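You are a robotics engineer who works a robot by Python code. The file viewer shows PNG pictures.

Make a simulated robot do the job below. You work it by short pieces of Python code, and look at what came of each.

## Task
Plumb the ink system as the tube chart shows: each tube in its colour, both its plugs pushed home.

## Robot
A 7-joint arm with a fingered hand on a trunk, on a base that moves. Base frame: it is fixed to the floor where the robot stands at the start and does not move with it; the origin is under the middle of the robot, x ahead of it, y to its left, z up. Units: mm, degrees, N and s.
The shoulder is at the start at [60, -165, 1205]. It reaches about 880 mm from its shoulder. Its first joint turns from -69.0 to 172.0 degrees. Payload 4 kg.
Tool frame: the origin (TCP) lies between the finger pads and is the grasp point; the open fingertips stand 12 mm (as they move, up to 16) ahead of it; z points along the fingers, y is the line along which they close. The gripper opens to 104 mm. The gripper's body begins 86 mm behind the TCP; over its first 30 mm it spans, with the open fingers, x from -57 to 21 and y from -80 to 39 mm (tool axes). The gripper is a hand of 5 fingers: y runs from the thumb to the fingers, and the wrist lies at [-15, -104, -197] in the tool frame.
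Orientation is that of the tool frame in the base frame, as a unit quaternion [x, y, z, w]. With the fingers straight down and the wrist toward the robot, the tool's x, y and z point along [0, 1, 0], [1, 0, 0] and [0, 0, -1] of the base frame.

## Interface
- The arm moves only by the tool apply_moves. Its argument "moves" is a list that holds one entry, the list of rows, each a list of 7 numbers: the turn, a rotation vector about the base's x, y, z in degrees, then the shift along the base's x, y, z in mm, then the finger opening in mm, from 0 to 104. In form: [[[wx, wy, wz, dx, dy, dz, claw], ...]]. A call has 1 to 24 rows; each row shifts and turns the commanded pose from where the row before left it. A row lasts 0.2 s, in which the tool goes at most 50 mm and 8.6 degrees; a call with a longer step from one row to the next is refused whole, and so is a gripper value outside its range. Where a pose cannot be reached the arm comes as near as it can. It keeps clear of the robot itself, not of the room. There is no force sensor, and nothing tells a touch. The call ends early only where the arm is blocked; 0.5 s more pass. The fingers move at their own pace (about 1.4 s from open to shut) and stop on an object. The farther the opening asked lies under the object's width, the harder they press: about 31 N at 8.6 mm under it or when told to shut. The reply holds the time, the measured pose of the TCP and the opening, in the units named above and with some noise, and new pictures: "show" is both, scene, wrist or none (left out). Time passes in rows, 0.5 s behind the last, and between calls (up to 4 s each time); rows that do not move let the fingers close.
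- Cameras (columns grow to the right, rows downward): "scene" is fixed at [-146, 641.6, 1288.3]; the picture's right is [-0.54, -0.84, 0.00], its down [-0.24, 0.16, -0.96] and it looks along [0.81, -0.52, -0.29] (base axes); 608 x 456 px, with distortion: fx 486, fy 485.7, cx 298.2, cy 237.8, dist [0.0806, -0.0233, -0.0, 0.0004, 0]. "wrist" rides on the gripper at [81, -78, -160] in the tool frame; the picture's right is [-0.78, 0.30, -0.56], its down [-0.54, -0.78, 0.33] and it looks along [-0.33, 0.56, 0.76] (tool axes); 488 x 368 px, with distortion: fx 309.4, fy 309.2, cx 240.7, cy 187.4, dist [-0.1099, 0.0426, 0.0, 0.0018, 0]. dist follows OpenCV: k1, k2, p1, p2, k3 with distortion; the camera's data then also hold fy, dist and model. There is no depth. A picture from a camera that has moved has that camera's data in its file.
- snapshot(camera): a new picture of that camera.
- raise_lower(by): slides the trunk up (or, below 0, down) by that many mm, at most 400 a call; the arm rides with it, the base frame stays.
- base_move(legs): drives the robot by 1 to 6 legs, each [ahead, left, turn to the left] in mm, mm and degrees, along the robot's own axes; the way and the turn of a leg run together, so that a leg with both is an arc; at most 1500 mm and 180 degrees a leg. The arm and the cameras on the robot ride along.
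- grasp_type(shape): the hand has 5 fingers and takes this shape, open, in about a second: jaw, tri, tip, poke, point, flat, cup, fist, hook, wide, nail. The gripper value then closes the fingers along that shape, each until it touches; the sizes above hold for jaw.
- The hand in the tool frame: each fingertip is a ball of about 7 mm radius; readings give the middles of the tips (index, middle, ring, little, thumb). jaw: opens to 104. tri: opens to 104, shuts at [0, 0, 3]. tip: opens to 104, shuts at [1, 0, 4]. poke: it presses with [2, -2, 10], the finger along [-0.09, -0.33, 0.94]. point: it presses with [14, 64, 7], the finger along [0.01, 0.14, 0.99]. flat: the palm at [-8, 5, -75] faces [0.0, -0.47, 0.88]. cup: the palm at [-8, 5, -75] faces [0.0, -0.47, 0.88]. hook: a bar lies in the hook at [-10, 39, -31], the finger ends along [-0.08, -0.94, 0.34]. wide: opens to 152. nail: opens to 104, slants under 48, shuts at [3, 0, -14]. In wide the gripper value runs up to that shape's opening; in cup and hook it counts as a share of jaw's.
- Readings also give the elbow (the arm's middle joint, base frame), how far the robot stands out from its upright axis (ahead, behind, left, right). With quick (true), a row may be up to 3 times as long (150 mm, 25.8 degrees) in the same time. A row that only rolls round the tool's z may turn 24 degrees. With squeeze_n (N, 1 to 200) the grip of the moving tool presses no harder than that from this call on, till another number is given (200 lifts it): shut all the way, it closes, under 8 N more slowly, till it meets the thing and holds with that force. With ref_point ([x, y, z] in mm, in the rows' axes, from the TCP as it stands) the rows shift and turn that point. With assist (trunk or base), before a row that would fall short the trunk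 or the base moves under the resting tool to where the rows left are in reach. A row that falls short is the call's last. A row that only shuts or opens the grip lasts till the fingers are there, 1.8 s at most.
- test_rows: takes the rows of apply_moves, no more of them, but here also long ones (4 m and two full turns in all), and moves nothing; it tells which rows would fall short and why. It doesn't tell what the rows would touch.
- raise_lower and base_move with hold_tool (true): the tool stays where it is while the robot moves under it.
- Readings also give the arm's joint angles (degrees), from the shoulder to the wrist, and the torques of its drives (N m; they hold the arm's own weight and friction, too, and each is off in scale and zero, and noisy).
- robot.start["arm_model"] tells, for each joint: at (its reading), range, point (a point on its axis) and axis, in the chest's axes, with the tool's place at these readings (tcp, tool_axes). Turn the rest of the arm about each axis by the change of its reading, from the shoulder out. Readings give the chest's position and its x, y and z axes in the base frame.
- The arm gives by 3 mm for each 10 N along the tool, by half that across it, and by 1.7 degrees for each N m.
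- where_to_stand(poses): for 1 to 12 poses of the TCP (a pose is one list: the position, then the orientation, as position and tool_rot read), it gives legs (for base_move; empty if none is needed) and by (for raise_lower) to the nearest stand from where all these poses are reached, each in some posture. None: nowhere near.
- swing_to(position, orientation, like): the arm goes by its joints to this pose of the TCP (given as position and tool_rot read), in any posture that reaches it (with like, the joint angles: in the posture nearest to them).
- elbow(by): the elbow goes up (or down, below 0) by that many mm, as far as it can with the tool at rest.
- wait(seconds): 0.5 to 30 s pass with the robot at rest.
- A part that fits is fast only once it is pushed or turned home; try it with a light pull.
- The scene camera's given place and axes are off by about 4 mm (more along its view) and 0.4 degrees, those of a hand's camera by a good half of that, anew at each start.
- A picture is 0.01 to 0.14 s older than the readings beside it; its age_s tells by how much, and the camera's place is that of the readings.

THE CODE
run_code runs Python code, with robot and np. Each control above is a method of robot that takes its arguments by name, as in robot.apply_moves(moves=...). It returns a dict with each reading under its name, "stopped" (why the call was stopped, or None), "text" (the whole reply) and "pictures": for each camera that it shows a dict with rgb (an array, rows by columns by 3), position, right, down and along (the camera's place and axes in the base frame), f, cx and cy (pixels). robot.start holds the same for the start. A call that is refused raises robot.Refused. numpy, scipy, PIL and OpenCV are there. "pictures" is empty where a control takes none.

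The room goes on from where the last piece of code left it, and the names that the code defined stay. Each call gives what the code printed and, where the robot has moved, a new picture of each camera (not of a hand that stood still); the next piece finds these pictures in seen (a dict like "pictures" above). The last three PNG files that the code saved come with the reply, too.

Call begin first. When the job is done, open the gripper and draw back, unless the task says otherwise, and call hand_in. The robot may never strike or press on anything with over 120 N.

Request:
begin()

```text
The code runs in /workdir/runs/start0.
time: 0.0
position: [372.1, 94.6, 1214.0]
tool_rot: [0.707, 0.708, 0.0, -0.002]
opening: 103.5
shape: jaw
fingertips: [[6.6, 57.9, 2.8], [-11.1, 59.0, 3.9], [-27.3, 59.3, 0.9], [-43.4, 56.8, -19.3], [0.4, -59.0, 1.3]]
joint angles: [117.9, 13.2, -73.9, 116.9, -91.9, 106.5, -77.8]
joint torques: [13.02, 1.82, 5.82, -3.28, -0.75, 0.02, -0.01]
elbow: [350.1, -223.2, 1367.8]
trunk travel left (down, up): [-700.0, 210.0]
robot x, y, heading: [-1.6, 0.3, -0.1]
stands out: [447.0, 240.0, 240.0, 293.0]
chest position: [1.8, -1.3, 1205.4]
chest axes: [[1.0, 0.0, -0.0022], [0.0, 1.0, 0.0011], [0.0022, -0.0011, 1.0]]
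at 0 s; pictures: scene, wrist
```

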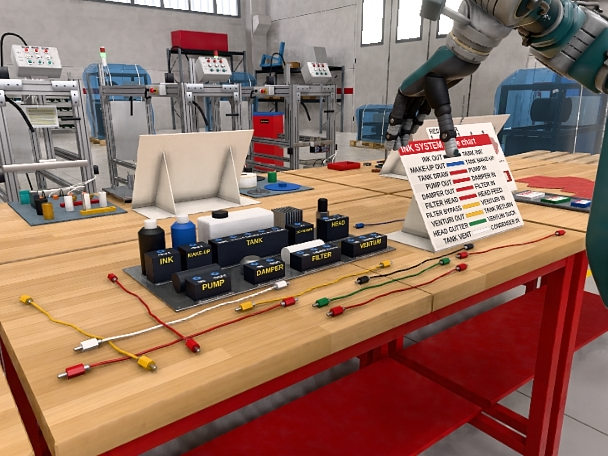

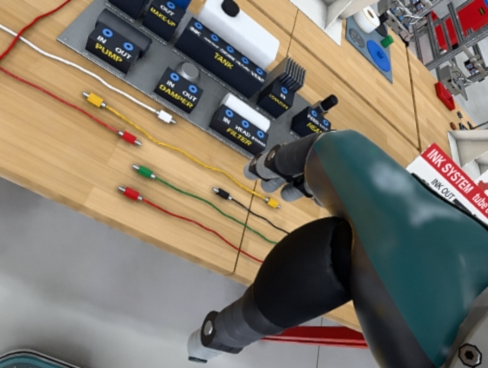

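```python
import json
from PIL import Image
s=robot.start
for k,v in s.items():
    if k!='pictures': print(k, v)
for c,p in s['pictures'].items():
    print(c,{k:v for k,v in p.items() if k!='rgb'})
Image.fromarray(s['pictures']['scene']['rgb']).resize((1824,1368),Image.LANCZOS).save('scene0.png')
Image.fromarray(s['pictures']['wrist']['rgb']).resize((1464,1104),Image.LANCZOS).save('wrist0.png')
import time
```

```text
stopped None
text time: 0.0
position: [372.1, 94.6, 1214.0]
tool_rot: [0.707, 0.708, 0.0, -0.002]
opening: 103.5
shape: jaw
fingertips: [[6.6, 57.9, 2.8], [-11.1, 59.0, 3.9], [-27.3, 59.3, 0.9], [-43.4, 56.8, -19.3], [0.4, -59.0, 1.3]]
joint angles: [117.9, 13.2, -73.9, 116.9, -91.9, 106.5, -77.8]
joint torques: [13.02, 1.82, 5.82, -3.28, -0.75, 0.02, -0.01]
elbow: [350.1, -223.2, 1367.8]
trunk travel left (down, up): [-700.0, 210.0]
robot x, y, heading: [-1.6, 0.3, -0.1]
stands out: [447.0, 240.0, 240.0, 293.0]
chest position: [1.8, -1.3, 1205.4]
chest axes: [[1.0, 0.0, -0.0022], [0.0, 1.0, 0.0011], [0.0022, -0.0011, 1.0]]
time 0.0
position [372.1, 94.6, 1214.0]
tool_rot [0.707, 0.708, 0.0, -0.002]
opening 103.5
shape jaw
fingertips [[6.6, 57.9, 2.8], [-11.1, 59.0, 3.9], [-27.3, 59.3, 0.9], [-43.4, 56.8, -19.3], [0.4, -59.0, 1.3]]
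joint angles [117.9, 13.2, -73.9, 116.9, -91.9, 106.5, -77.8]
joint torques [13.02, 1.82, 5.82, -3.28, -0.75, 0.02, -0.01]
elbow [350.1, -223.2, 1367.8]
trunk travel left (down, up) [-700.0, 210.0]
robot x, y, heading [-1.6, 0.3, -0.1]
stands out [447.0, 240.0, 240.0, 293.0]
chest position [1.8, -1.3, 1205.4]
chest axes [[1.0, 0.0, -0.0022], [0.0, 1.0, 0.0011], [0.0022, -0.0011, 1.0]]
arm_model {'at': [117.85, 13.16, -73.9, 116.88, -91.86, 106.46, -77.83], 'range': [[-66.0, 170.0], [-23.0, 147.0], [-147.0, 147.0], [2.0, 144.0], [-164.0, 164.0], [-115.0, 115.0], [-172.0, 172.0]], 'point': [[57.3, -93.7, 0.1], [57.3, -163.7, 0.2], [145.0, -186.9, 46.8], [350.9, -222.3, 162.6], [332.8, -121.8, 184.3], [260.5, 82.2, 206.6], [293.7, 82.1, 162.8]], 'axis': [[0.0, -1.0, 0.0011], [0.4692, -0.001, -0.8831], [0.8599, -0.2273, 0.4571], [-0.5065, -0.2691, 0.8191], [-0.3324, 0.9376, 0.1024], [-0.7787, -0.2115, -0.5907], [0.6045, -0.0009, -0.7966]], 'slides': [False, False, False, False, False, False, False], 'tcp': [365.6, 96.9, 9.7], 'tool_axes': [[0.0, 1.0, -0.0011], [1.0, 0.0, 0.0034], [0.0034, -0.0011, -1.0]]}
scene {'position': array([-146. ,  641.6, 1288.3]), 'right': array([-0.5383, -0.8427,  0.    ]), 'down': array([-0.2435,  0.1556, -0.9573]), 'along': array([ 0.8068, -0.5153, -0.289 ]), 'f': 486.0, 'cx': 298.2, 'cy': 237.8, 'fy': 485.7, 'dist': array([ 0.0806, -0.0233, -0.    ,  0.0004,  0.    ]), 'model': 'radial', 'age_s': 0.018}
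wrist {'position': array([ 291.9,  174.8, 1371.8]), 'right': array([ 0.2978, -0.777 ,  0.5547]), 'down': array([-0.7767, -0.535 , -0.3324]), 'along': array([ 0.555 , -0.3318, -0.7628]), 'f': 309.4, 'cx': 240.7, 'cy': 187.4, 'fy': 309.2, 'dist': array([-0.1099,  0.0426,  0.    ,  0.0018,  0.    ]), 'model': 'radial', 'age_s': 0.02}
at 0 s; pictures: scene0.png, wrist0.png
```

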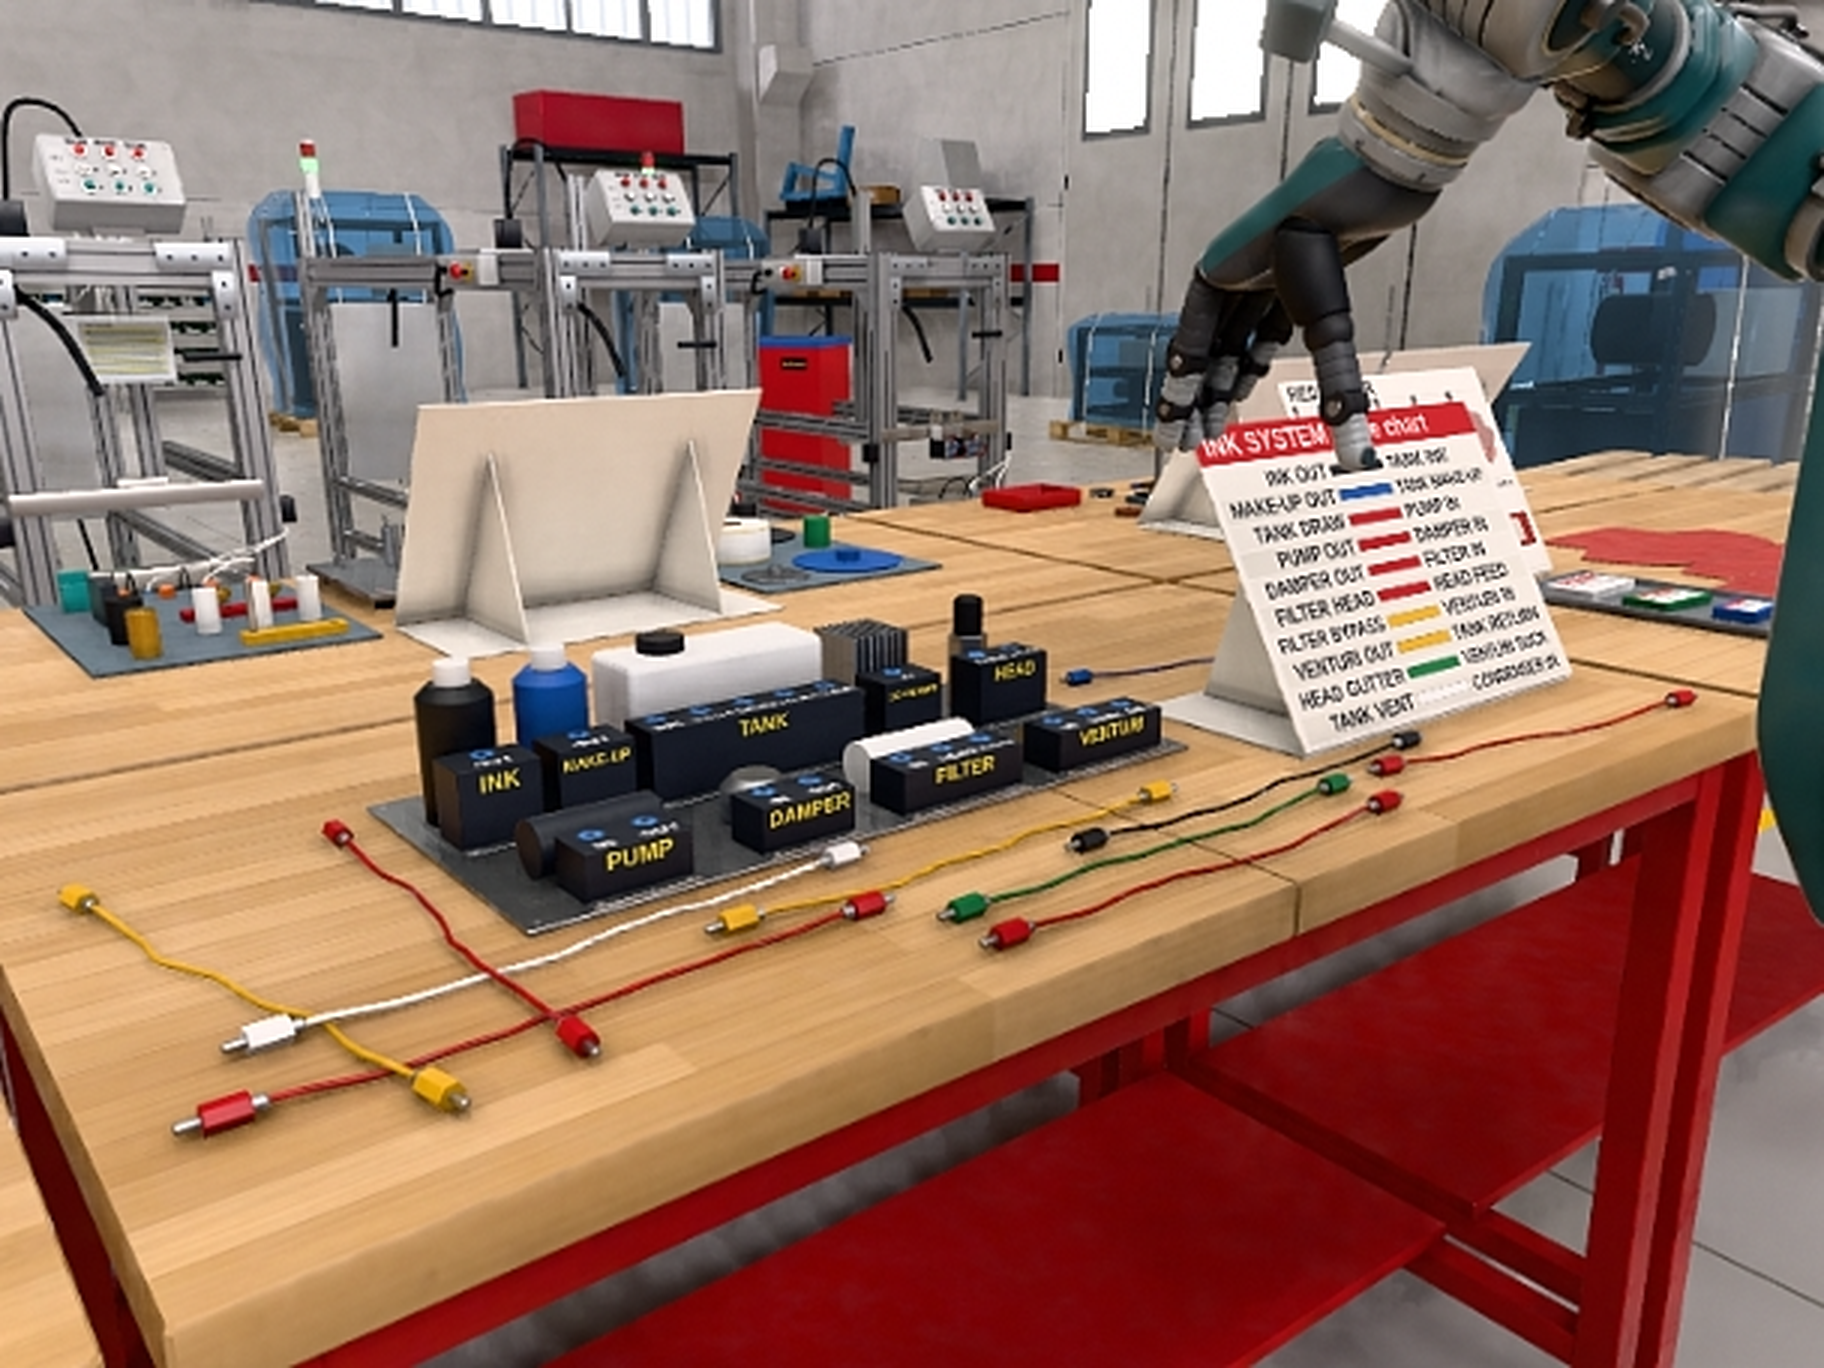

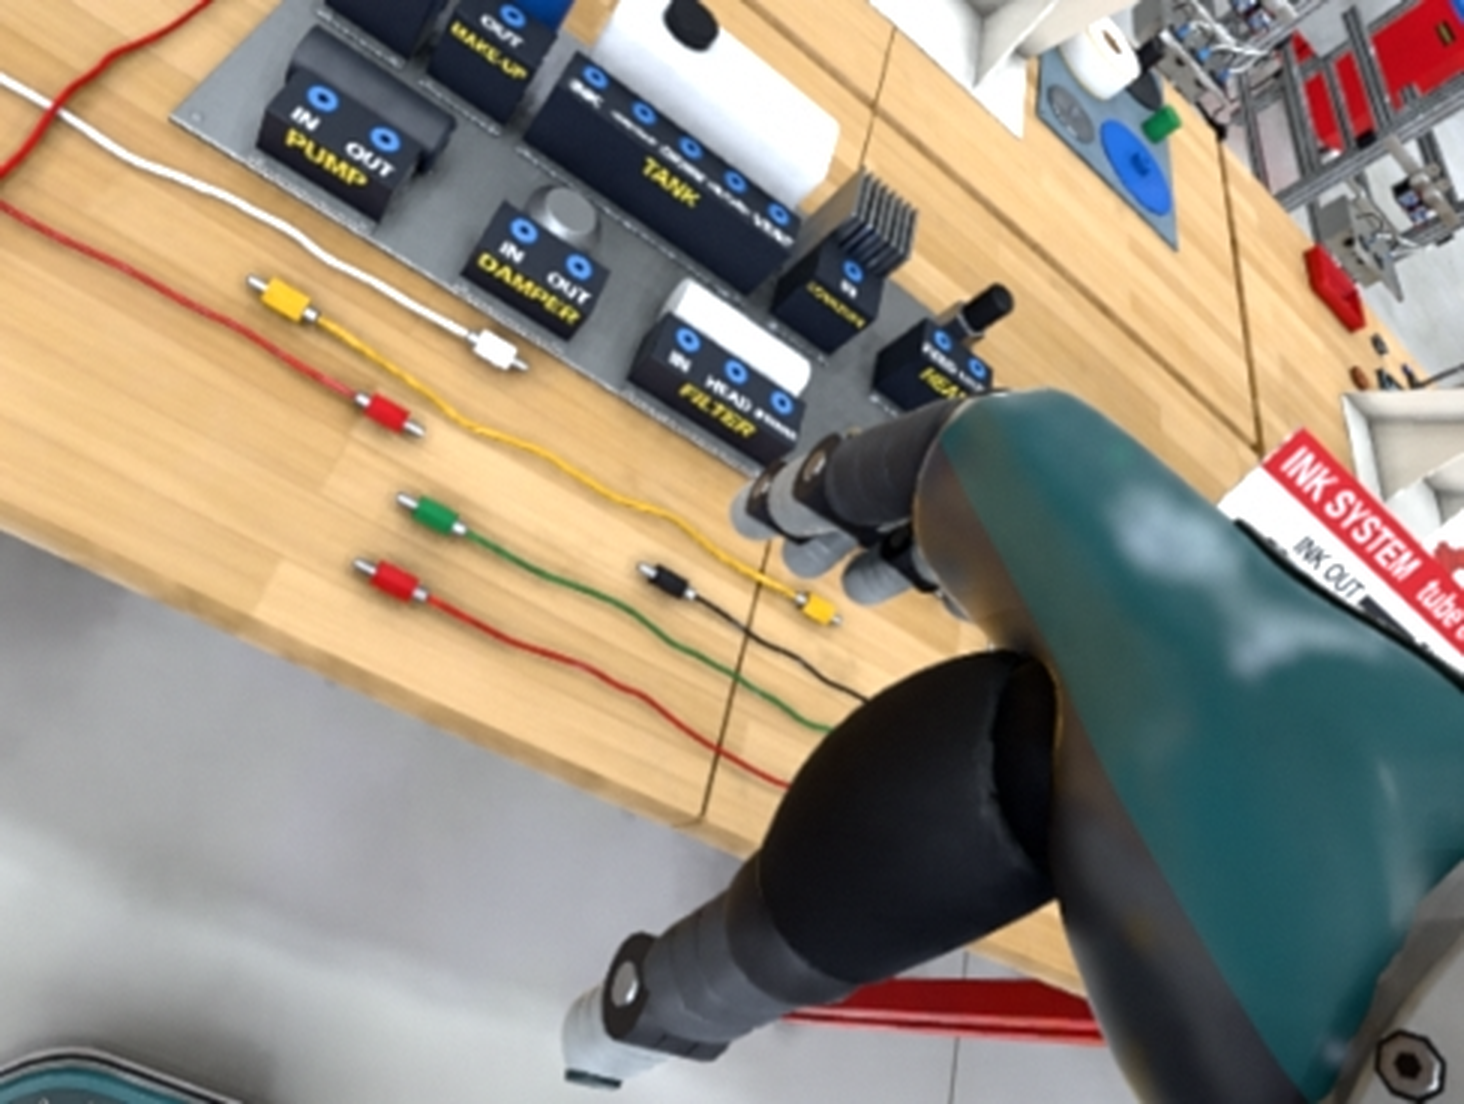

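```python
lib = r'''
import numpy as np, cv2, pickle
from PIL import Image, ImageDraw
from scipy.spatial.transform import Rotation as Rot
np.set_printoptions(precision=2, suppress=True, linewidth=160)
def Kof(p): return np.array([[p['f'],0,p['cx']],[0,p.get('fy',p['f']),p['cy']],[0,0,1.]])
def Rof(p):
    R=np.array([p['right'],p['down'],p['along']],float)
    U,_,V=np.linalg.svd(R); return U@V
def proj(p,X):
    X=np.atleast_2d(np.array(X,float))
    Xc=(X-p['position'])@Rof(p).T
    uv,_=cv2.projectPoints(Xc,np.zeros(3),np.zeros(3),Kof(p),np.array(p['dist'],float))
    return uv.reshape(-1,2)
def ray(p,uv):
    uv=np.array(uv,float).reshape(-1,1,2)
    n=cv2.undistortPointsIter(uv,Kof(p),np.array(p['dist'],float),None,None,(3,50,1e-9)).reshape(-1,2)
    d=np.c_[n,np.ones(len(n))]@Rof(p)
    return d/np.linalg.norm(d,axis=1)[:,None]
def onz(p,uv,z):
    d=ray(p,uv); t=(z-p['position'][2])/d[:,2]
    r=p['position']+d*t[:,None]
    return r[0] if len(r)==1 else r
def tri(obs):
    A=np.zeros((3,3));b=np.zeros(3)
    for p,uv in obs:
        d=ray(p,uv)[0];M=np.eye(3)-np.outer(d,d);A+=M;b+=M@p['position']
    X=np.linalg.solve(A,b)
    return X,[float(np.round(np.linalg.norm(proj(p,X)[0]-uv),2)) for p,uv in obs]
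def up(uv,s,o=(0,0)): return (np.array(uv,float)+.5)/s-.5+np.array(o)
def save(p,name,s=3,box=None):
    im=Image.fromarray(p['rgb'] if isinstance(p,dict) else p)
    if box is not None: im=im.crop(box)
    im=im.resize((int(im.width*s),int(im.height*s)),Image.BICUBIC); im.save(name); return im
'''
open('lib.py','w').write(lib); exec(lib)
S0=robot.start['pictures']['scene'];W0=robot.start['pictures']['wrist']
for n,a,b in [('yel',(738,918),(285,298)),('white',(843,853),(495,350)),('green',(965,907),(432,513)),('red',(1008,933),(392,580)),('red2',(868,905),(388,412)),('blk',(1090,840),(668,580)),('yel2',(1157,792),(818,608)),
  ('pumpin',(590,835),(322,98)),('pumpout',(643,821),(384,139)),('dampin',(762,791),(523,230)),('dampout',(809,779),(578,267)),('filtin',(912,755),(687,340)),('tankink',(655,717),(594,76)),('cond',(895,672),(852,270)),('platecorner',(530,932),(172,120)),('edge',(1298,882),(700,820))]:
    print(n,*tri([(S0,up(a,3)),(W0,up(b,3))]))
save(S0,'chart.png',6,(380,120,540,260))
```

```text
yel [609.37 276.62 905.31] [0.69, 0.79]
white [666.67 166.59 904.36] [0.38, 0.43]
green [547.52 146.47 903.8 ] [0.02, 0.02]
red [501.22 146.31 904.  ] [0.4, 0.46]
red2 [586.16 196.07 903.08] [0.6, 0.69]
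blk [598.98   1.29 901.06] [0.07, 0.08]
yel2 [ 650.57 -110.41  899.92] [0.33, 0.36]
pumpin [718.63 329.21 936.39] [1.11, 1.34]
pumpout [723.21 289.64 935.97] [0.75, 0.89]
dampin [733.2  194.26 935.45] [0.51, 0.6]
dampout [736.61 153.7  935.63] [0.37, 0.43]
filtin [735.73  67.59 940.51] [1.7, 1.98]
tankink [867.65 217.   960.83] [0.89, 1.07]
cond [894.86 -19.82 956.49] [1.08, 1.25]
platecorner [670.44 387.76 900.38] [0.63, 0.73]
edge [473.8  -76.11 896.66] [0.93, 1.02]
at 0 s; pictures: chart.png
```

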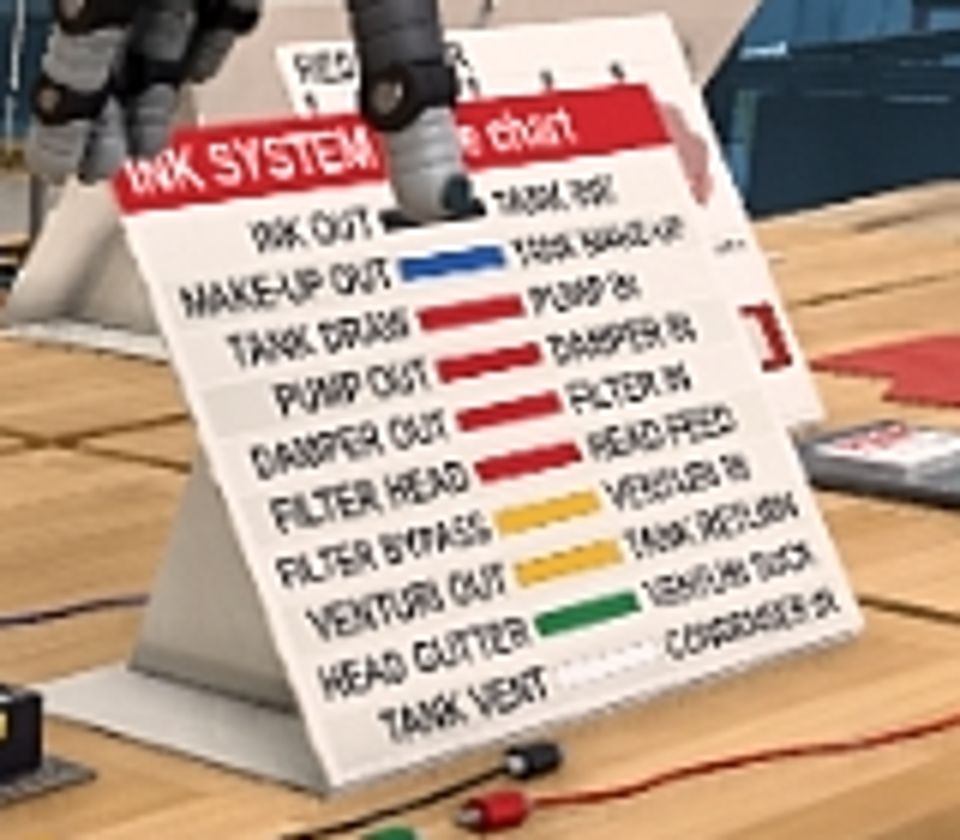

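```python
lib2=r'''
def ortho(p,z,xr,yr,s=1.5,grid=50,name=None):
    # image: up=+x, left=+y
    H=int((xr[1]-xr[0])*s);W=int((yr[1]-yr[0])*s)
    xs=xr[1]-(np.arange(H)+.5)/s; ys=yr[1]-(np.arange(W)+.5)/s
    X,Y=np.meshgrid(xs,ys,indexing='ij')
    P=np.c_[X.ravel(),Y.ravel(),np.full(X.size,float(z))]
    Xc=(P-p['position'])@Rof(p).T
    a=Xc[:,0]/Xc[:,2];b=Xc[:,1]/Xc[:,2];r2=a*a+b*b
    k1,k2,p1,p2,k3=p['dist']
    g=1+k1*r2+k2*r2*r2
    u=p['f']*(a*g+2*p1*a*b+p2*(r2+2*a*a))+p['cx'];v=p['fy']*(b*g+p1*(r2+2*b*b)+2*p2*a*b)+p['cy']
    bad=(Xc[:,2]<=0)|(r2>1.6);u[bad]=-10
    im=cv2.remap(np.ascontiguousarray(p['rgb']),u.reshape(H,W).astype('f4'),v.reshape(H,W).astype('f4'),cv2.INTER_CUBIC)
    I=Image.fromarray(im)
    if grid:
        d=ImageDraw.Draw(I,'RGBA')
        for x in np.arange(np.ceil(xr[0]/grid)*grid,xr[1],grid):
            r=(xr[1]-x)*s; d.line([(0,r),(W,r)],fill=(0,255,255,70)); d.text((2,r),str(int(x)),fill=(0,255,255,255))
        for y in np.arange(np.ceil(yr[0]/grid)*grid,yr[1],grid):
            c=(yr[1]-y)*s; d.line([(c,0),(c,H)],fill=(0,255,255,70)); d.text((c+2,2),str(int(y)),fill=(0,255,255,255))
    if name: I.save(name)
    return I
'''
open('lib2.py','w').write(lib2); exec(lib2)
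ortho(S0,903,(400,1100),(-750,750),1.2,50,'map.png')
```

```text
at 0 s; pictures: map.png
```

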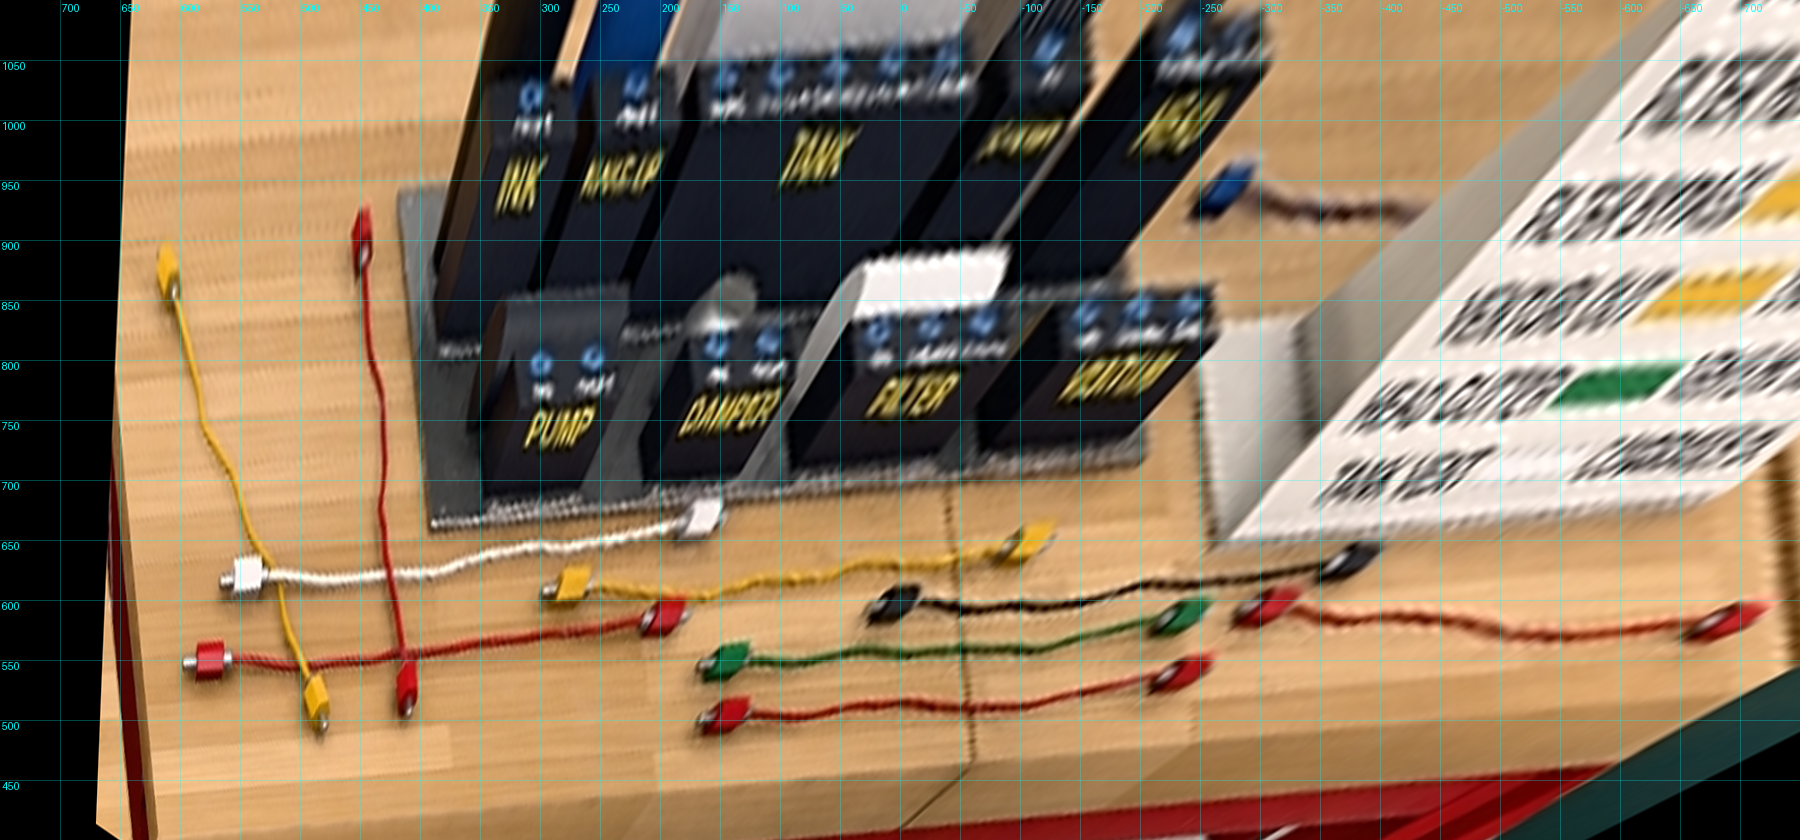

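```python
lib3=r'''
ST={}
def upd(r):
    for k in r:
        if k not in('pictures','text'): ST[k]=r[k]
    return r
def pose(): return np.array(ST['position'],float), Rot.from_quat(ST['tool_rot']).as_matrix()
def rows_apply(rows,show=None,**kw):
    rows=[[float(x) for x in r] for r in rows]
    if show: kw['show']=show
    r=upd(robot.apply_moves(moves=[rows],**kw))
    ST['claw']=rows[-1][6]
    if r['stopped']: print('STOPPED',r['stopped'])
    return r
def grip(w,n=1,show=None,**kw):
    return rows_apply([[0,0,0,0,0,0,w]]*n,show,**kw)
'''
open('lib3.py','w').write(lib3); exec(lib3)
ims=[]
for sh in ['tip','nail','tri']:
    r=upd(robot.grasp_type(shape=sh)); print(sh,r['opening'],r['fingertips'])
    for w in [40,16]:
        r=grip(w,show='both'); print('  ',w,r['opening'],r['fingertips'])
    ims.append(np.hstack([np.array(Image.fromarray(r['pictures']['scene']['rgb']).crop((360,20,544,204)).resize((736,736),Image.BICUBIC)),np.array(Image.fromarray(r['pictures']['wrist']['rgb']).resize((976,736),Image.BICUBIC))]))
    Image.fromarray(ims[-1]).save(sh+'.png')
print(r['text'])
```

```text
tip 102.9 [[0.5, 57.8, 3.8], [-9.8, -3.7, -41.7], [-24.5, -7.7, -50.1], [-36.6, -8.1, -56.3], [0.4, -59.0, 1.3]]
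   40 40.3 [[0.4, 27.6, 4.5], [-8.5, -4.1, -46.7], [-25.0, -6.6, -56.4], [-35.5, -7.6, -61.6], [-0.2, -27.7, 3.0]]
   16 13.8 [[1.1, 5.3, 0.7], [-8.5, -4.1, -49.8], [-24.8, -6.6, -57.2], [-36.0, -8.0, -63.6], [0.7, -7.8, 0.1]]
nail 101.2 [[-0.3, 56.4, 3.6], [-8.5, -3.4, -47.0], [-24.8, -6.7, -55.1], [-36.1, -8.3, -62.4], [-0.7, -58.7, 2.4]]
   40 42.0 [[0.8, 27.7, -13.8], [-8.5, -3.4, -47.0], [-24.8, -6.7, -55.1], [-36.4, -7.3, -61.4], [1.8, -28.0, -15.5]]
   16 15.7 [[2.9, 14.9, -14.5], [-8.5, -3.4, -47.0], [-24.8, -6.7, -55.1], [-36.7, -8.4, -61.8], [2.9, -15.4, -15.6]]
tri 95.8 [[6.4, 57.8, 2.6], [-9.7, 51.5, 3.8], [-24.8, -6.7, -55.1], [-36.7, -8.4, -61.8], [0.1, -57.2, 1.6]]
   40 40.4 [[8.9, 27.0, 3.9], [-9.4, 26.6, 2.6], [-24.8, -6.7, -55.1], [-36.7, -8.4, -61.8], [-0.5, -28.3, 3.1]]
   16 14.8 [[9.1, 15.2, 3.8], [-8.7, 15.3, 3.6], [-25.3, -7.3, -55.5], [-36.7, -7.7, -62.0], [0.4, -15.3, 2.6]]
time: 12.8
position: [368.8, 94.6, 1214.0]
tool_rot: [0.707, 0.708, 0.0, -0.002]
opening: 14.8
shape: tri
fingertips: [[9.1, 15.2, 3.8], [-8.7, 15.3, 3.6], [-25.3, -7.3, -55.5], [-36.7, -7.7, -62.0], [0.4, -15.3, 2.6]]
joint angles: [117.9, 13.0, -73.8, 116.8, -91.7, 106.5, -77.6]
joint torques: [12.92, 1.88, 5.8, -3.32, -0.72, -0.01, -0.01]
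elbow: [355.1, -221.9, 1367.1]
joints allow a turn about the tool's z of: [290.0, -80.0]
trunk travel left (down, up): [-700.0, 210.0]
robot x, y, heading: [-1.6, 0.3, -0.1]
stands out: [434.0, 240.0, 240.0, 292.0]
chest position: [1.8, -1.3, 1205.4]
chest axes: [[1.0, 0.0, -0.0022], [0.0, 1.0, 0.0011], [0.0022, -0.0011, 1.0]]
at 13 s; pictures: scene, wrist, tip.png, nail.png, tri.png
```

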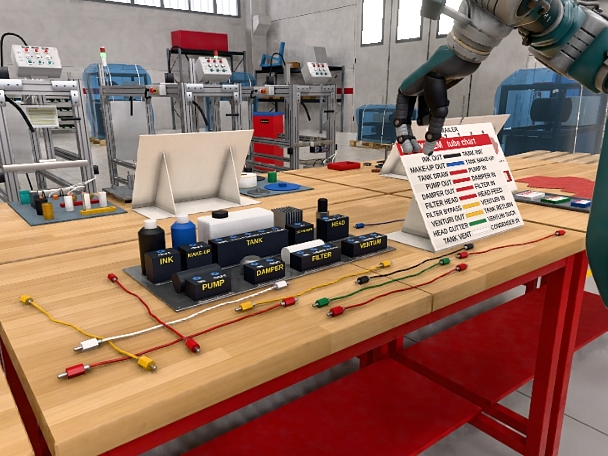

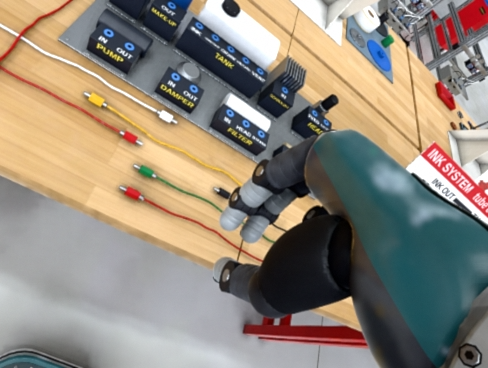

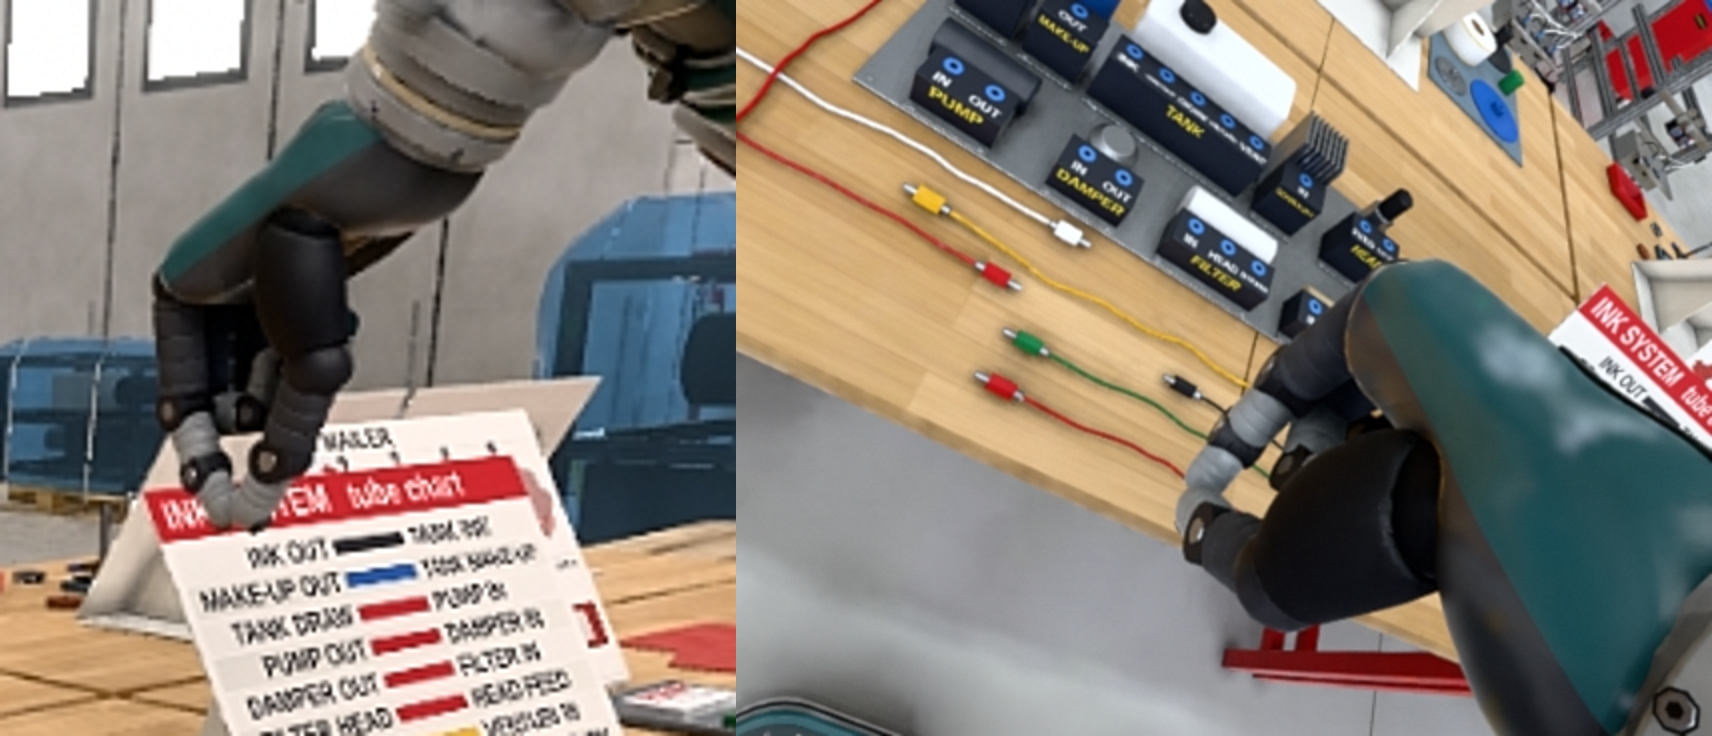

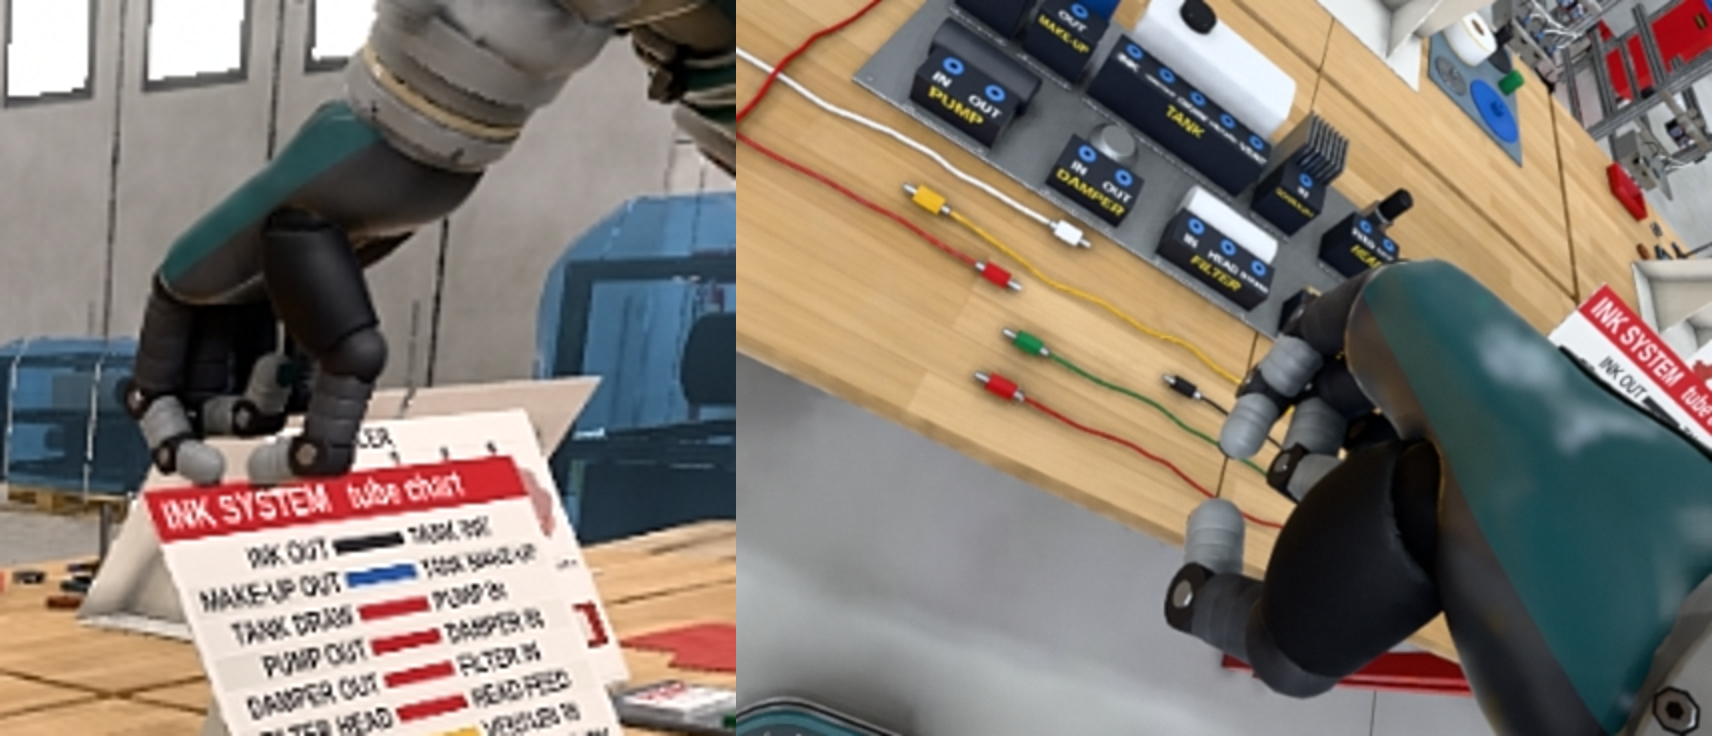

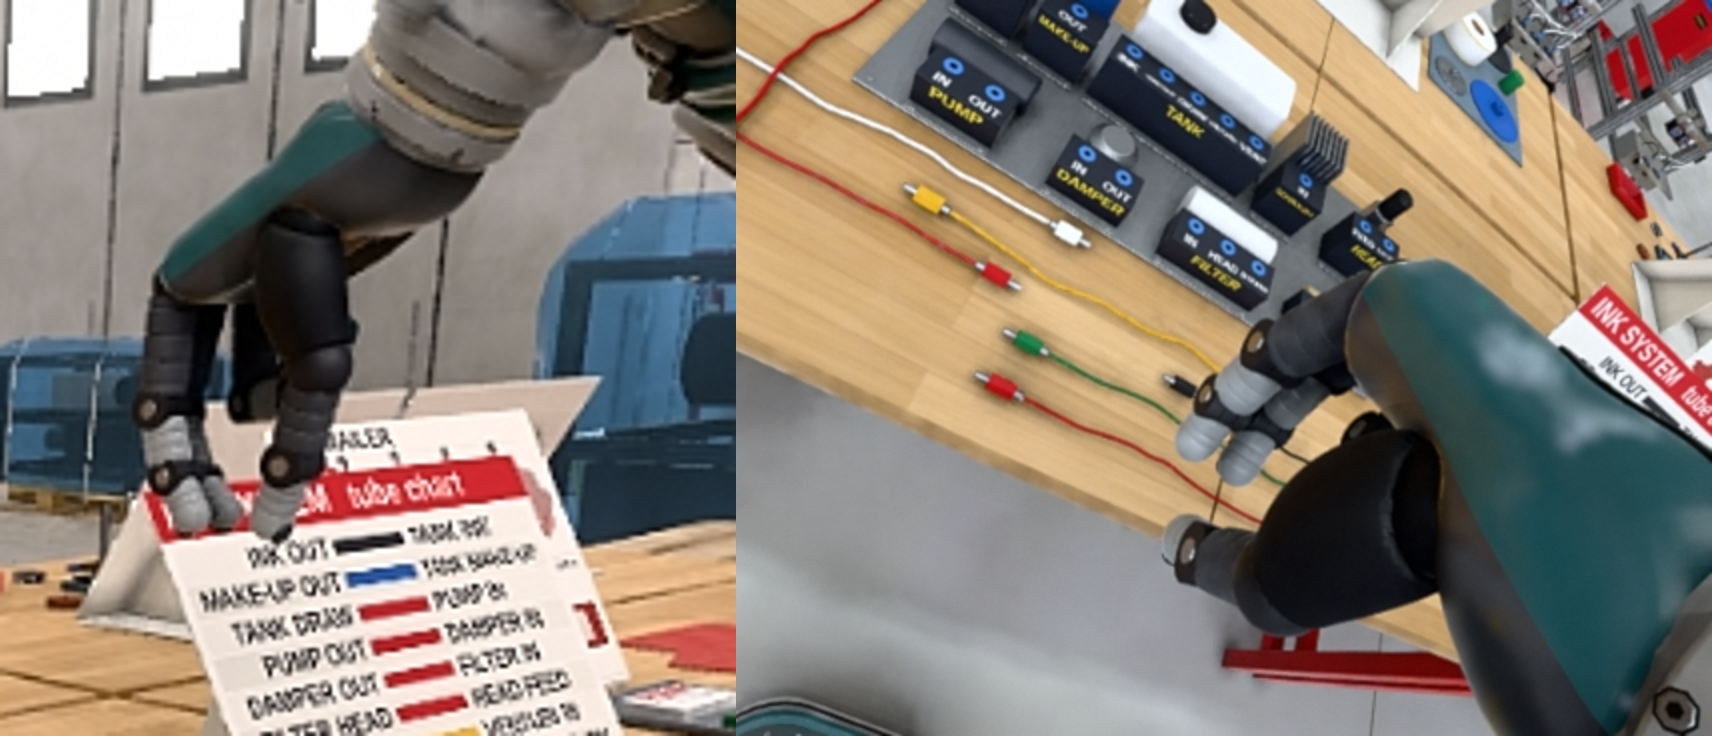

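```python
lib4=r'''
from scipy.optimize import least_squares
AM=robot.start['arm_model']
Q0=np.array(AM['at']);QR=np.array(AM['range']);AP=np.array(AM['point']);AA=np.array(AM['axis']);AA=AA/np.linalg.norm(AA,axis=1)[:,None]
QR[0]=[-66,170]
T0=np.array(AM['tcp']);R0=np.array(AM['tool_axes']).T
def rv(v): return Rot.from_rotvec(v).as_matrix()
def _rod(a,t):
    K=np.array([[0,-a[2],a[1]],[a[2],0,-a[0]],[-a[1],a[0],0]]);return np.eye(3)+np.sin(t)*K+(1-np.cos(t))*K@K
def fk_chest(q,full=False):
    R=np.eye(3);t=np.zeros(3);pts=[];ax=[]
    for i in range(7):
        pts.append(R@AP[i]+t);ax.append(R@AA[i])
        Ri=_rod(AA[i],np.radians(q[i]-Q0[i]));ti=AP[i]-Ri@AP[i]
        t=R@ti+t;R=R@Ri
    if full: return R@T0+t,R@R0,np.array(pts),np.array(ax)
    return R@T0+t,R@R0
def chest(): return np.array(ST['chest position'],float),np.array(ST['chest axes'],float).T
def mkchest(x,y,hd,z): return np.array([x,y,z],float),rv([0,0,np.radians(hd)])
def fk(q,ch=None):
    c,C=ch or chest();p,R,pts,ax=fk_chest(q,True);return c+C@p,C@R,c+pts@C.T
def ik(p,R,q0,ch=None,margin=3,it=80):
    c,C=ch or chest();pc=C.T@(p-c);Rc=C.T@R
    q=np.clip(np.array(q0,float),QR[:,0]+margin,QR[:,1]-margin)
    for k in range(it):
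        a,A,pts,ax=fk_chest(q,True)
        e=np.r_[(pc-a)/300,Rot.from_matrix(Rc@A.T).as_rotvec()]
        if np.linalg.norm(e)<3e-4: return q,True
        J=np.vstack([np.cross(ax,a-pts).T/300,ax.T])
        act=np.ones(7)
        for _ in range(3):
            Ja=J*act
            dq=np.degrees(Ja.T@np.linalg.solve(Ja@Ja.T+0.002*np.eye(6),e))
            hit=((q<=QR[:,0]+margin+1e-6)&(dq<0))|((q>=QR[:,1]-margin-1e-6)&(dq>0))
            if not hit.any(): break
            act[hit]=0
        m=np.abs(dq).max()
        if m>20: dq*=20/m
        q=np.clip(q+dq,QR[:,0]+margin,QR[:,1]-margin)
    return q,False
def qmargin(q): return np.minimum(q-QR[:,0],QR[:,1]-q).min()
def quat(R): return [float(x) for x in Rot.from_matrix(R).as_quat()]
CMD={}
def sync():
    p,R=pose();CMD['p']=p;CMD['R']=R
def mkrows(wps,claw,step=40,astep=7,p0=None,R0_=None):
    p0=CMD['p'] if p0 is None else p0; Ra=CMD['R'] if R0_ is None else R0_
    rows=[]
    for p,R in wps:
        p=np.array(p,float);w=Rot.from_matrix(R@Ra.T).as_rotvec(degrees=True);d=p-p0
        n=max(1,int(np.ceil(max(np.linalg.norm(d)/step,np.linalg.norm(w)/astep))))
        rows+=[list(w/n)+list(d/n)+[claw]]*n
        p0=p;Ra=R
    return rows
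def path(wps,claw=None,step=40,astep=7,show=None,**kw):
    claw=ST['claw'] if claw is None else claw
    rows=mkrows(wps,claw,step,astep)
    for i in range(0,len(rows),24):
        r=rows_apply(rows[i:i+24],show if i+24>=len(rows) else None,**kw)
        if r['stopped']:
            print(r['text'][:600]); sync(); raise RuntimeError('stopped')
    CMD['p']=np.array(wps[-1][0],float);CMD['R']=wps[-1][1]
    return r
def goto(p,R=None,claw=None,**kw):
    return path([(p,CMD['R'] if R is None else R)],claw,**kw)
def err():
    p,R=pose();return p-CMD['p'],Rot.from_matrix(R@CMD['R'].T).as_rotvec(degrees=True)
def test(wps):
    rows=mkrows(wps,ST['claw'],1000,170)
    return robot.test_rows(moves=[[[float(x) for x in r] for r in rows]])['text']
def snap(c='wrist'):
    r=robot.snapshot(camera=c); 
    if 'position' in r: upd(r)
    p=r['pictures'][c]; p=dict(p); p['tp'],p['tR']=pose(); p['q']=np.array(ST['joint angles']); p['tips']=np.array(ST['fingertips']); return p
def status():
    print('pos',ST['position'],'err',*err(),'q',ST['joint angles'],'open',ST['opening'],'base',ST['robot x, y, heading'],'chest',ST['chest position'])
'''
open('lib4.py','w').write(lib4); exec(lib4)
r=upd(robot.grasp_type(shape='tip')); sync()
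for w in [40,30,22,16,10]:
    r=grip(w,3); print(w,r['opening'],r['fingertips'][0],r['fingertips'][4],r['position'],r['tool_rot'])
r=robot.snapshot(camera='wrist'); print(r['text']); print(r.keys())
print(fk(ST['joint angles']))
print(np.linalg.norm(np.diff(AP,axis=0),axis=1))
```

```text
40 38.0 [0.1, 27.2, 4.3] [0.0, -28.3, 3.0] [368.8, 94.6, 1214.0] [0.707, 0.708, 0.0, -0.002]
30 29.6 [-0.1, 21.6, 4.4] [0.5, -23.2, 3.0] [368.8, 94.6, 1214.0] [0.707, 0.708, 0.0, -0.002]
22 19.4 [1.1, 18.1, 4.0] [-0.8, -17.5, 3.5] [368.8, 94.6, 1214.0] [0.707, 0.708, 0.0, -0.002]
16 15.1 [1.2, 15.0, 3.8] [0.8, -15.5, 2.8] [368.8, 94.6, 1214.0] [0.707, 0.708, 0.0, -0.002]
10 10.2 [1.2, 9.6, 3.3] [0.5, -10.9, 2.5] [368.8, 94.6, 1214.0] [0.707, 0.708, 0.0, -0.002]
taken
dict_keys(['stopped', 'text', 'taken', 'pictures'])
(array([ 366.43,   96.52, 1214.82]), array([[ 0.,  1., -0.],
       [ 1., -0.,  0.],
       [ 0., -0., -1.]]), array([[  59.1 ,  -95.  , 1205.27],
       [  59.1 , -165.  , 1205.29],
       [ 146.92, -187.97, 1251.78],
       [ 353.04, -222.85, 1367.34],
       [ 334.76, -122.43, 1389.27],
       [ 262.06,   81.37, 1412.07],
       [ 295.09,   81.36, 1368.15]]))
[ 70.   101.99 238.87 104.4  217.58  54.96]
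at 20 s; pictures: scene, wrist
```

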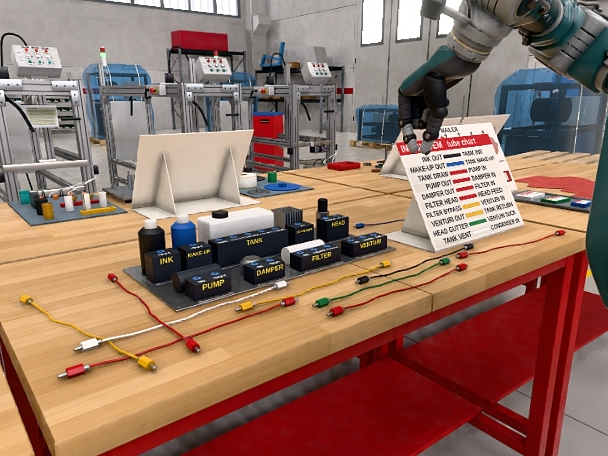

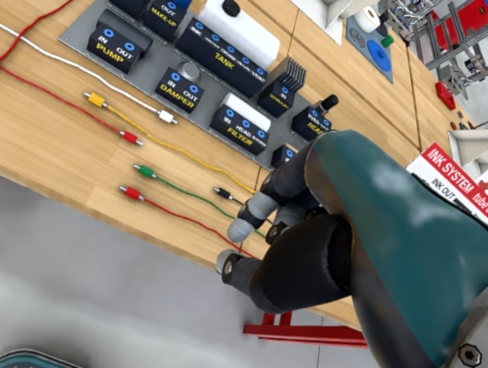

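```python
p=snap(); print({k:v for k,v in p.items() if k!='rgb'})
lib5=r'''
Z=np.array([0,0,1.])
def hvec(deg): return np.array([np.cos(np.radians(deg)),np.sin(np.radians(deg)),0])
def Rpick(hdeg,a=45):
    h=hvec(hdeg);a=np.radians(a)
    x=np.cos(a)*h+np.sin(a)*Z;z=np.sin(a)*h-np.cos(a)*Z
    return np.c_[x,np.cross(z,x),z]
def Rins(hdeg,a=45):
    # same closing axis as Rpick(hdeg), plug tip down
    R=Rpick(hdeg,a);return R@rv([0,np.pi/2,0])
rng=np.random.default_rng(0)
def iks(p,R,ch,n=12):
    out=[]
    for i in range(n):
        q0=rng.uniform(QR[:,0]+10,QR[:,1]-10); q0[0]=rng.uniform(20,130);q0[1]=rng.uniform(0,80);q0[2]=rng.uniform(-100,30)
        q,ok=ik(p,R,q0,ch)
        if ok: out.append(q)
    return out
'''
open('lib5.py','w').write(lib5); exec(lib5)
d=np.array([1,0,1])/2**.5
print(Rpick(90)@d,Rins(90)@d); print(Rins(90))
ch=mkchest(150,100,0,1350)
for name,P,fn in [('pick',[580,50,905],Rpick),('front',[735,100,950],Rins),('back',[875,100,975],Rins)]:
  for h in range(-180,180,30):
    L=iks(np.array(P),fn(h),ch)
    if L:
        q=max(L,key=qmargin); print(name,h,len(L),q.round(),'elbow',fk(q,ch)[2][3].round())
    else: print(name,h,'none')
```

```text
{'position': array([ 290.3,  175.8, 1372.7]), 'right': array([ 0.3 , -0.78,  0.55]), 'down': array([-0.78, -0.53, -0.33]), 'along': array([ 0.55, -0.33, -0.76]), 'f': 309.4, 'cx': 240.7, 'cy': 187.4, 'fy': 309.2, 'dist': array([-0.11,  0.04,  0.  ,  0.  ,  0.  ]), 'model': 'radial', 'age_s': 0.022, 'tp': array([ 368.8,   94.6, 1214. ]), 'tR': array([[-0.,  1., -0.],
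       [ 1.,  0.,  0.],
       [ 0., -0., -1.]]), 'q': array([117.9,  13. , -73.8, 116.8, -91.7, 106.5, -77.6]), 'tips': array([[  1.2,   9.6,   3.3],
       [ -8.5,  -5.2, -47.1],
       [-24.5,  -7.4, -54.5],
       [-36.5,  -7.2, -62.3],
       [  0.5, -10.9,   2.5]])}
[ 0.  1. -0.] [0. 0. 1.]
[[-0.    1.    0.  ]
 [-0.71 -0.    0.71]
 [ 0.71  0.    0.71]]
pick -180 3 [ 45.  20. -55.  52. -81.  97. 126.] elbow [ 444. -165. 1127.]
pick -150 7 [  61.    6.  -94.   32.  118. -104.  -81.] elbow [ 505.  -82. 1186.]
pick -120 7 [  68.   -8. -131.   25.  133. -108. -104.] elbow [ 513.   -2. 1212.]
pick -90 5 [  72.  -10. -133.   42.  -63.  105.   67.] elbow [ 518.   12. 1233.]
pick -60 2 [  68.   -4. -119.   64.  -97.  112.   62.] elbow [ 517.  -21. 1214.]
pick -30 11 [   3.  -14.  -34.   85.  -65. -111.  157.] elbow [ 240.   31. 1025.]
pick 0 11 [   5.   10.  -55.  103.  -46. -104.  150.] elbow [ 248. -109. 1015.]
pick 30 11 [-11.  17. -40. 114. -44. -69. 126.] elbow [ 162. -151. 1024.]
pick 60 5 [ 32.  50. -89. 117. -25. -57. 151.] elbow [ 332. -313. 1155.]
pick 90 8 [ 33.  57. -82. 109.  -8. -17. 122.] elbow [ 322. -338. 1184.]
pick 120 8 [ 34.  52. -70.  93. 114. -29. -15.] elbow [ 340. -318. 1167.]
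pick 150 10 [ 35.  36. -54.  74. 108. -70. -34.] elbow [ 380. -250. 1123.]
front -180 none
front -150 none
front -120 none
front -90 none
front -60 none
front -30 none
front 0 none
front 30 none
front 60 none
front 90 none
front 120 none
front 150 none
back -180 none
back -150 none
back -120 none
back -90 none
back -60 none
back -30 none
back 0 none
back 30 none
back 60 none
back 90 none
back 120 none
back 150 none
at 20 s; pictures: none, as the robot has not moved
```

```python
lib5=lib5.replace("rv([0,np.pi/2,0])","rv([0,-np.pi/2,0])");open('lib5.py','w').write(lib5); exec(lib5)
print(Rpick(90)@d,Rins(90)@d); print(Rins(90))
for chz in [1250,1400]:
 ch=mkchest(150,100,0,chz)
 for name,P,fn in [('front',[735,100,950],Rins),('back',[875,100,975],Rins)]:
  for h in range(-180,180,30):
    L=iks(np.array(P),fn(h),ch)
    if L:
        q=max(L,key=qmargin); print(chz,name,h,len(L),q.round(),'elbow',fk(q,ch)[2][3].round())
    else: print(name,h,'none')
```

```text
[ 0.  1. -0.] [ 0.  0. -1.]
[[ 0.    1.   -0.  ]
 [ 0.71 -0.   -0.71]
 [-0.71  0.   -0.71]]
1250 front -180 8 [ 52.  40. -68. 106.  46. -40. -40.] elbow [ 426. -270. 1090.]
1250 front -150 5 [ 63.  42. -76.  91. -71.  40.  72.] elbow [ 446. -276. 1133.]
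1250 front -120 9 [ 77.  32. -94.  67. -37.  66.  29.] elbow [ 498. -228. 1182.]
1250 front -90 10 [  83.    9. -120.   28.  -19.  102.   -3.] elbow [ 543.  -97. 1200.]
front -60 none
front -30 none
front 0 none
front 30 none
1250 front 60 2 [  89.  -13. -125.   49.   74. -103.   76.] elbow [ 534.   31. 1235.]
1250 front 90 8 [  91.   -0. -118.   79.   51.  -96.   71.] elbow [ 547.  -44. 1246.]
1250 front 120 7 [ 52.  16. -71.  99.  -1. -93.  20.] elbow [ 473. -139. 1052.]
1250 front 150 4 [ 31.  19. -45. 109.   6. -69. -23.] elbow [ 388. -159.  978.]
1250 back -180 10 [  71.   28.  -80.   72. -100.   30.  114.] elbow [ 500. -208. 1154.]
1250 back -150 9 [ 73.  21. -78.  47. -53.  56.  49.] elbow [ 519. -170. 1163.]
back -120 none
back -90 none
back -60 none
back -30 none
back 0 none
back 30 none
back 60 none
1250 back 90 10 [  79.  -12.  -95.   31. -150.   81. -142.] elbow [ 529.   26. 1186.]
1250 back 120 10 [  91.    6. -115.   67.   39.  -62.   41.] elbow [ 547.  -82. 1246.]
1250 back 150 8 [ 76.  23. -91.  78.  31. -45.   5.] elbow [ 519. -178. 1176.]
1400 front -180 8 [  64.   34. -107.   88.   -3.  -15.   20.] elbow [ 468. -239. 1269.]
1400 front -150 11 [ 42.  31. -64.  72. -74.  42.  51.] elbow [ 417. -224. 1185.]
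1400 front -120 11 [  67.   20. -106.   42.  -25.   67.    8.] elbow [ 506. -161. 1268.]
front -90 none
front -60 none
front -30 none
front 0 none
front 30 none
front 60 none
1400 front 90 8 [ 42.  -4. -67.  58. -18. -93.  42.] elbow [ 440.  -23. 1155.]
1400 front 120 6 [ 27.   6. -54.  81. -27. -71.  13.] elbow [ 372.  -85. 1103.]
1400 front 150 3 [ 55.  27. -96.  91.  -5. -50.  29.] elbow [ 460. -202. 1219.]
1400 back -180 11 [ 62.  20. -88.  53. 107. -16. -98.] elbow [ 496. -162. 1248.]
back -150 none
back -120 none
back -90 none
back -60 none
back -30 none
back 0 none
back 30 none
back 60 none
back 90 none
1400 back 120 7 [ 58.   1. -80.  46.   1. -56.  27.] elbow [ 497.  -50. 1221.]
1400 back 150 5 [ 52.  14. -71.  61.  12. -34.  -6.] elbow [ 474. -129. 1199.]
at 20 s; pictures: none, as the robot has not moved
```

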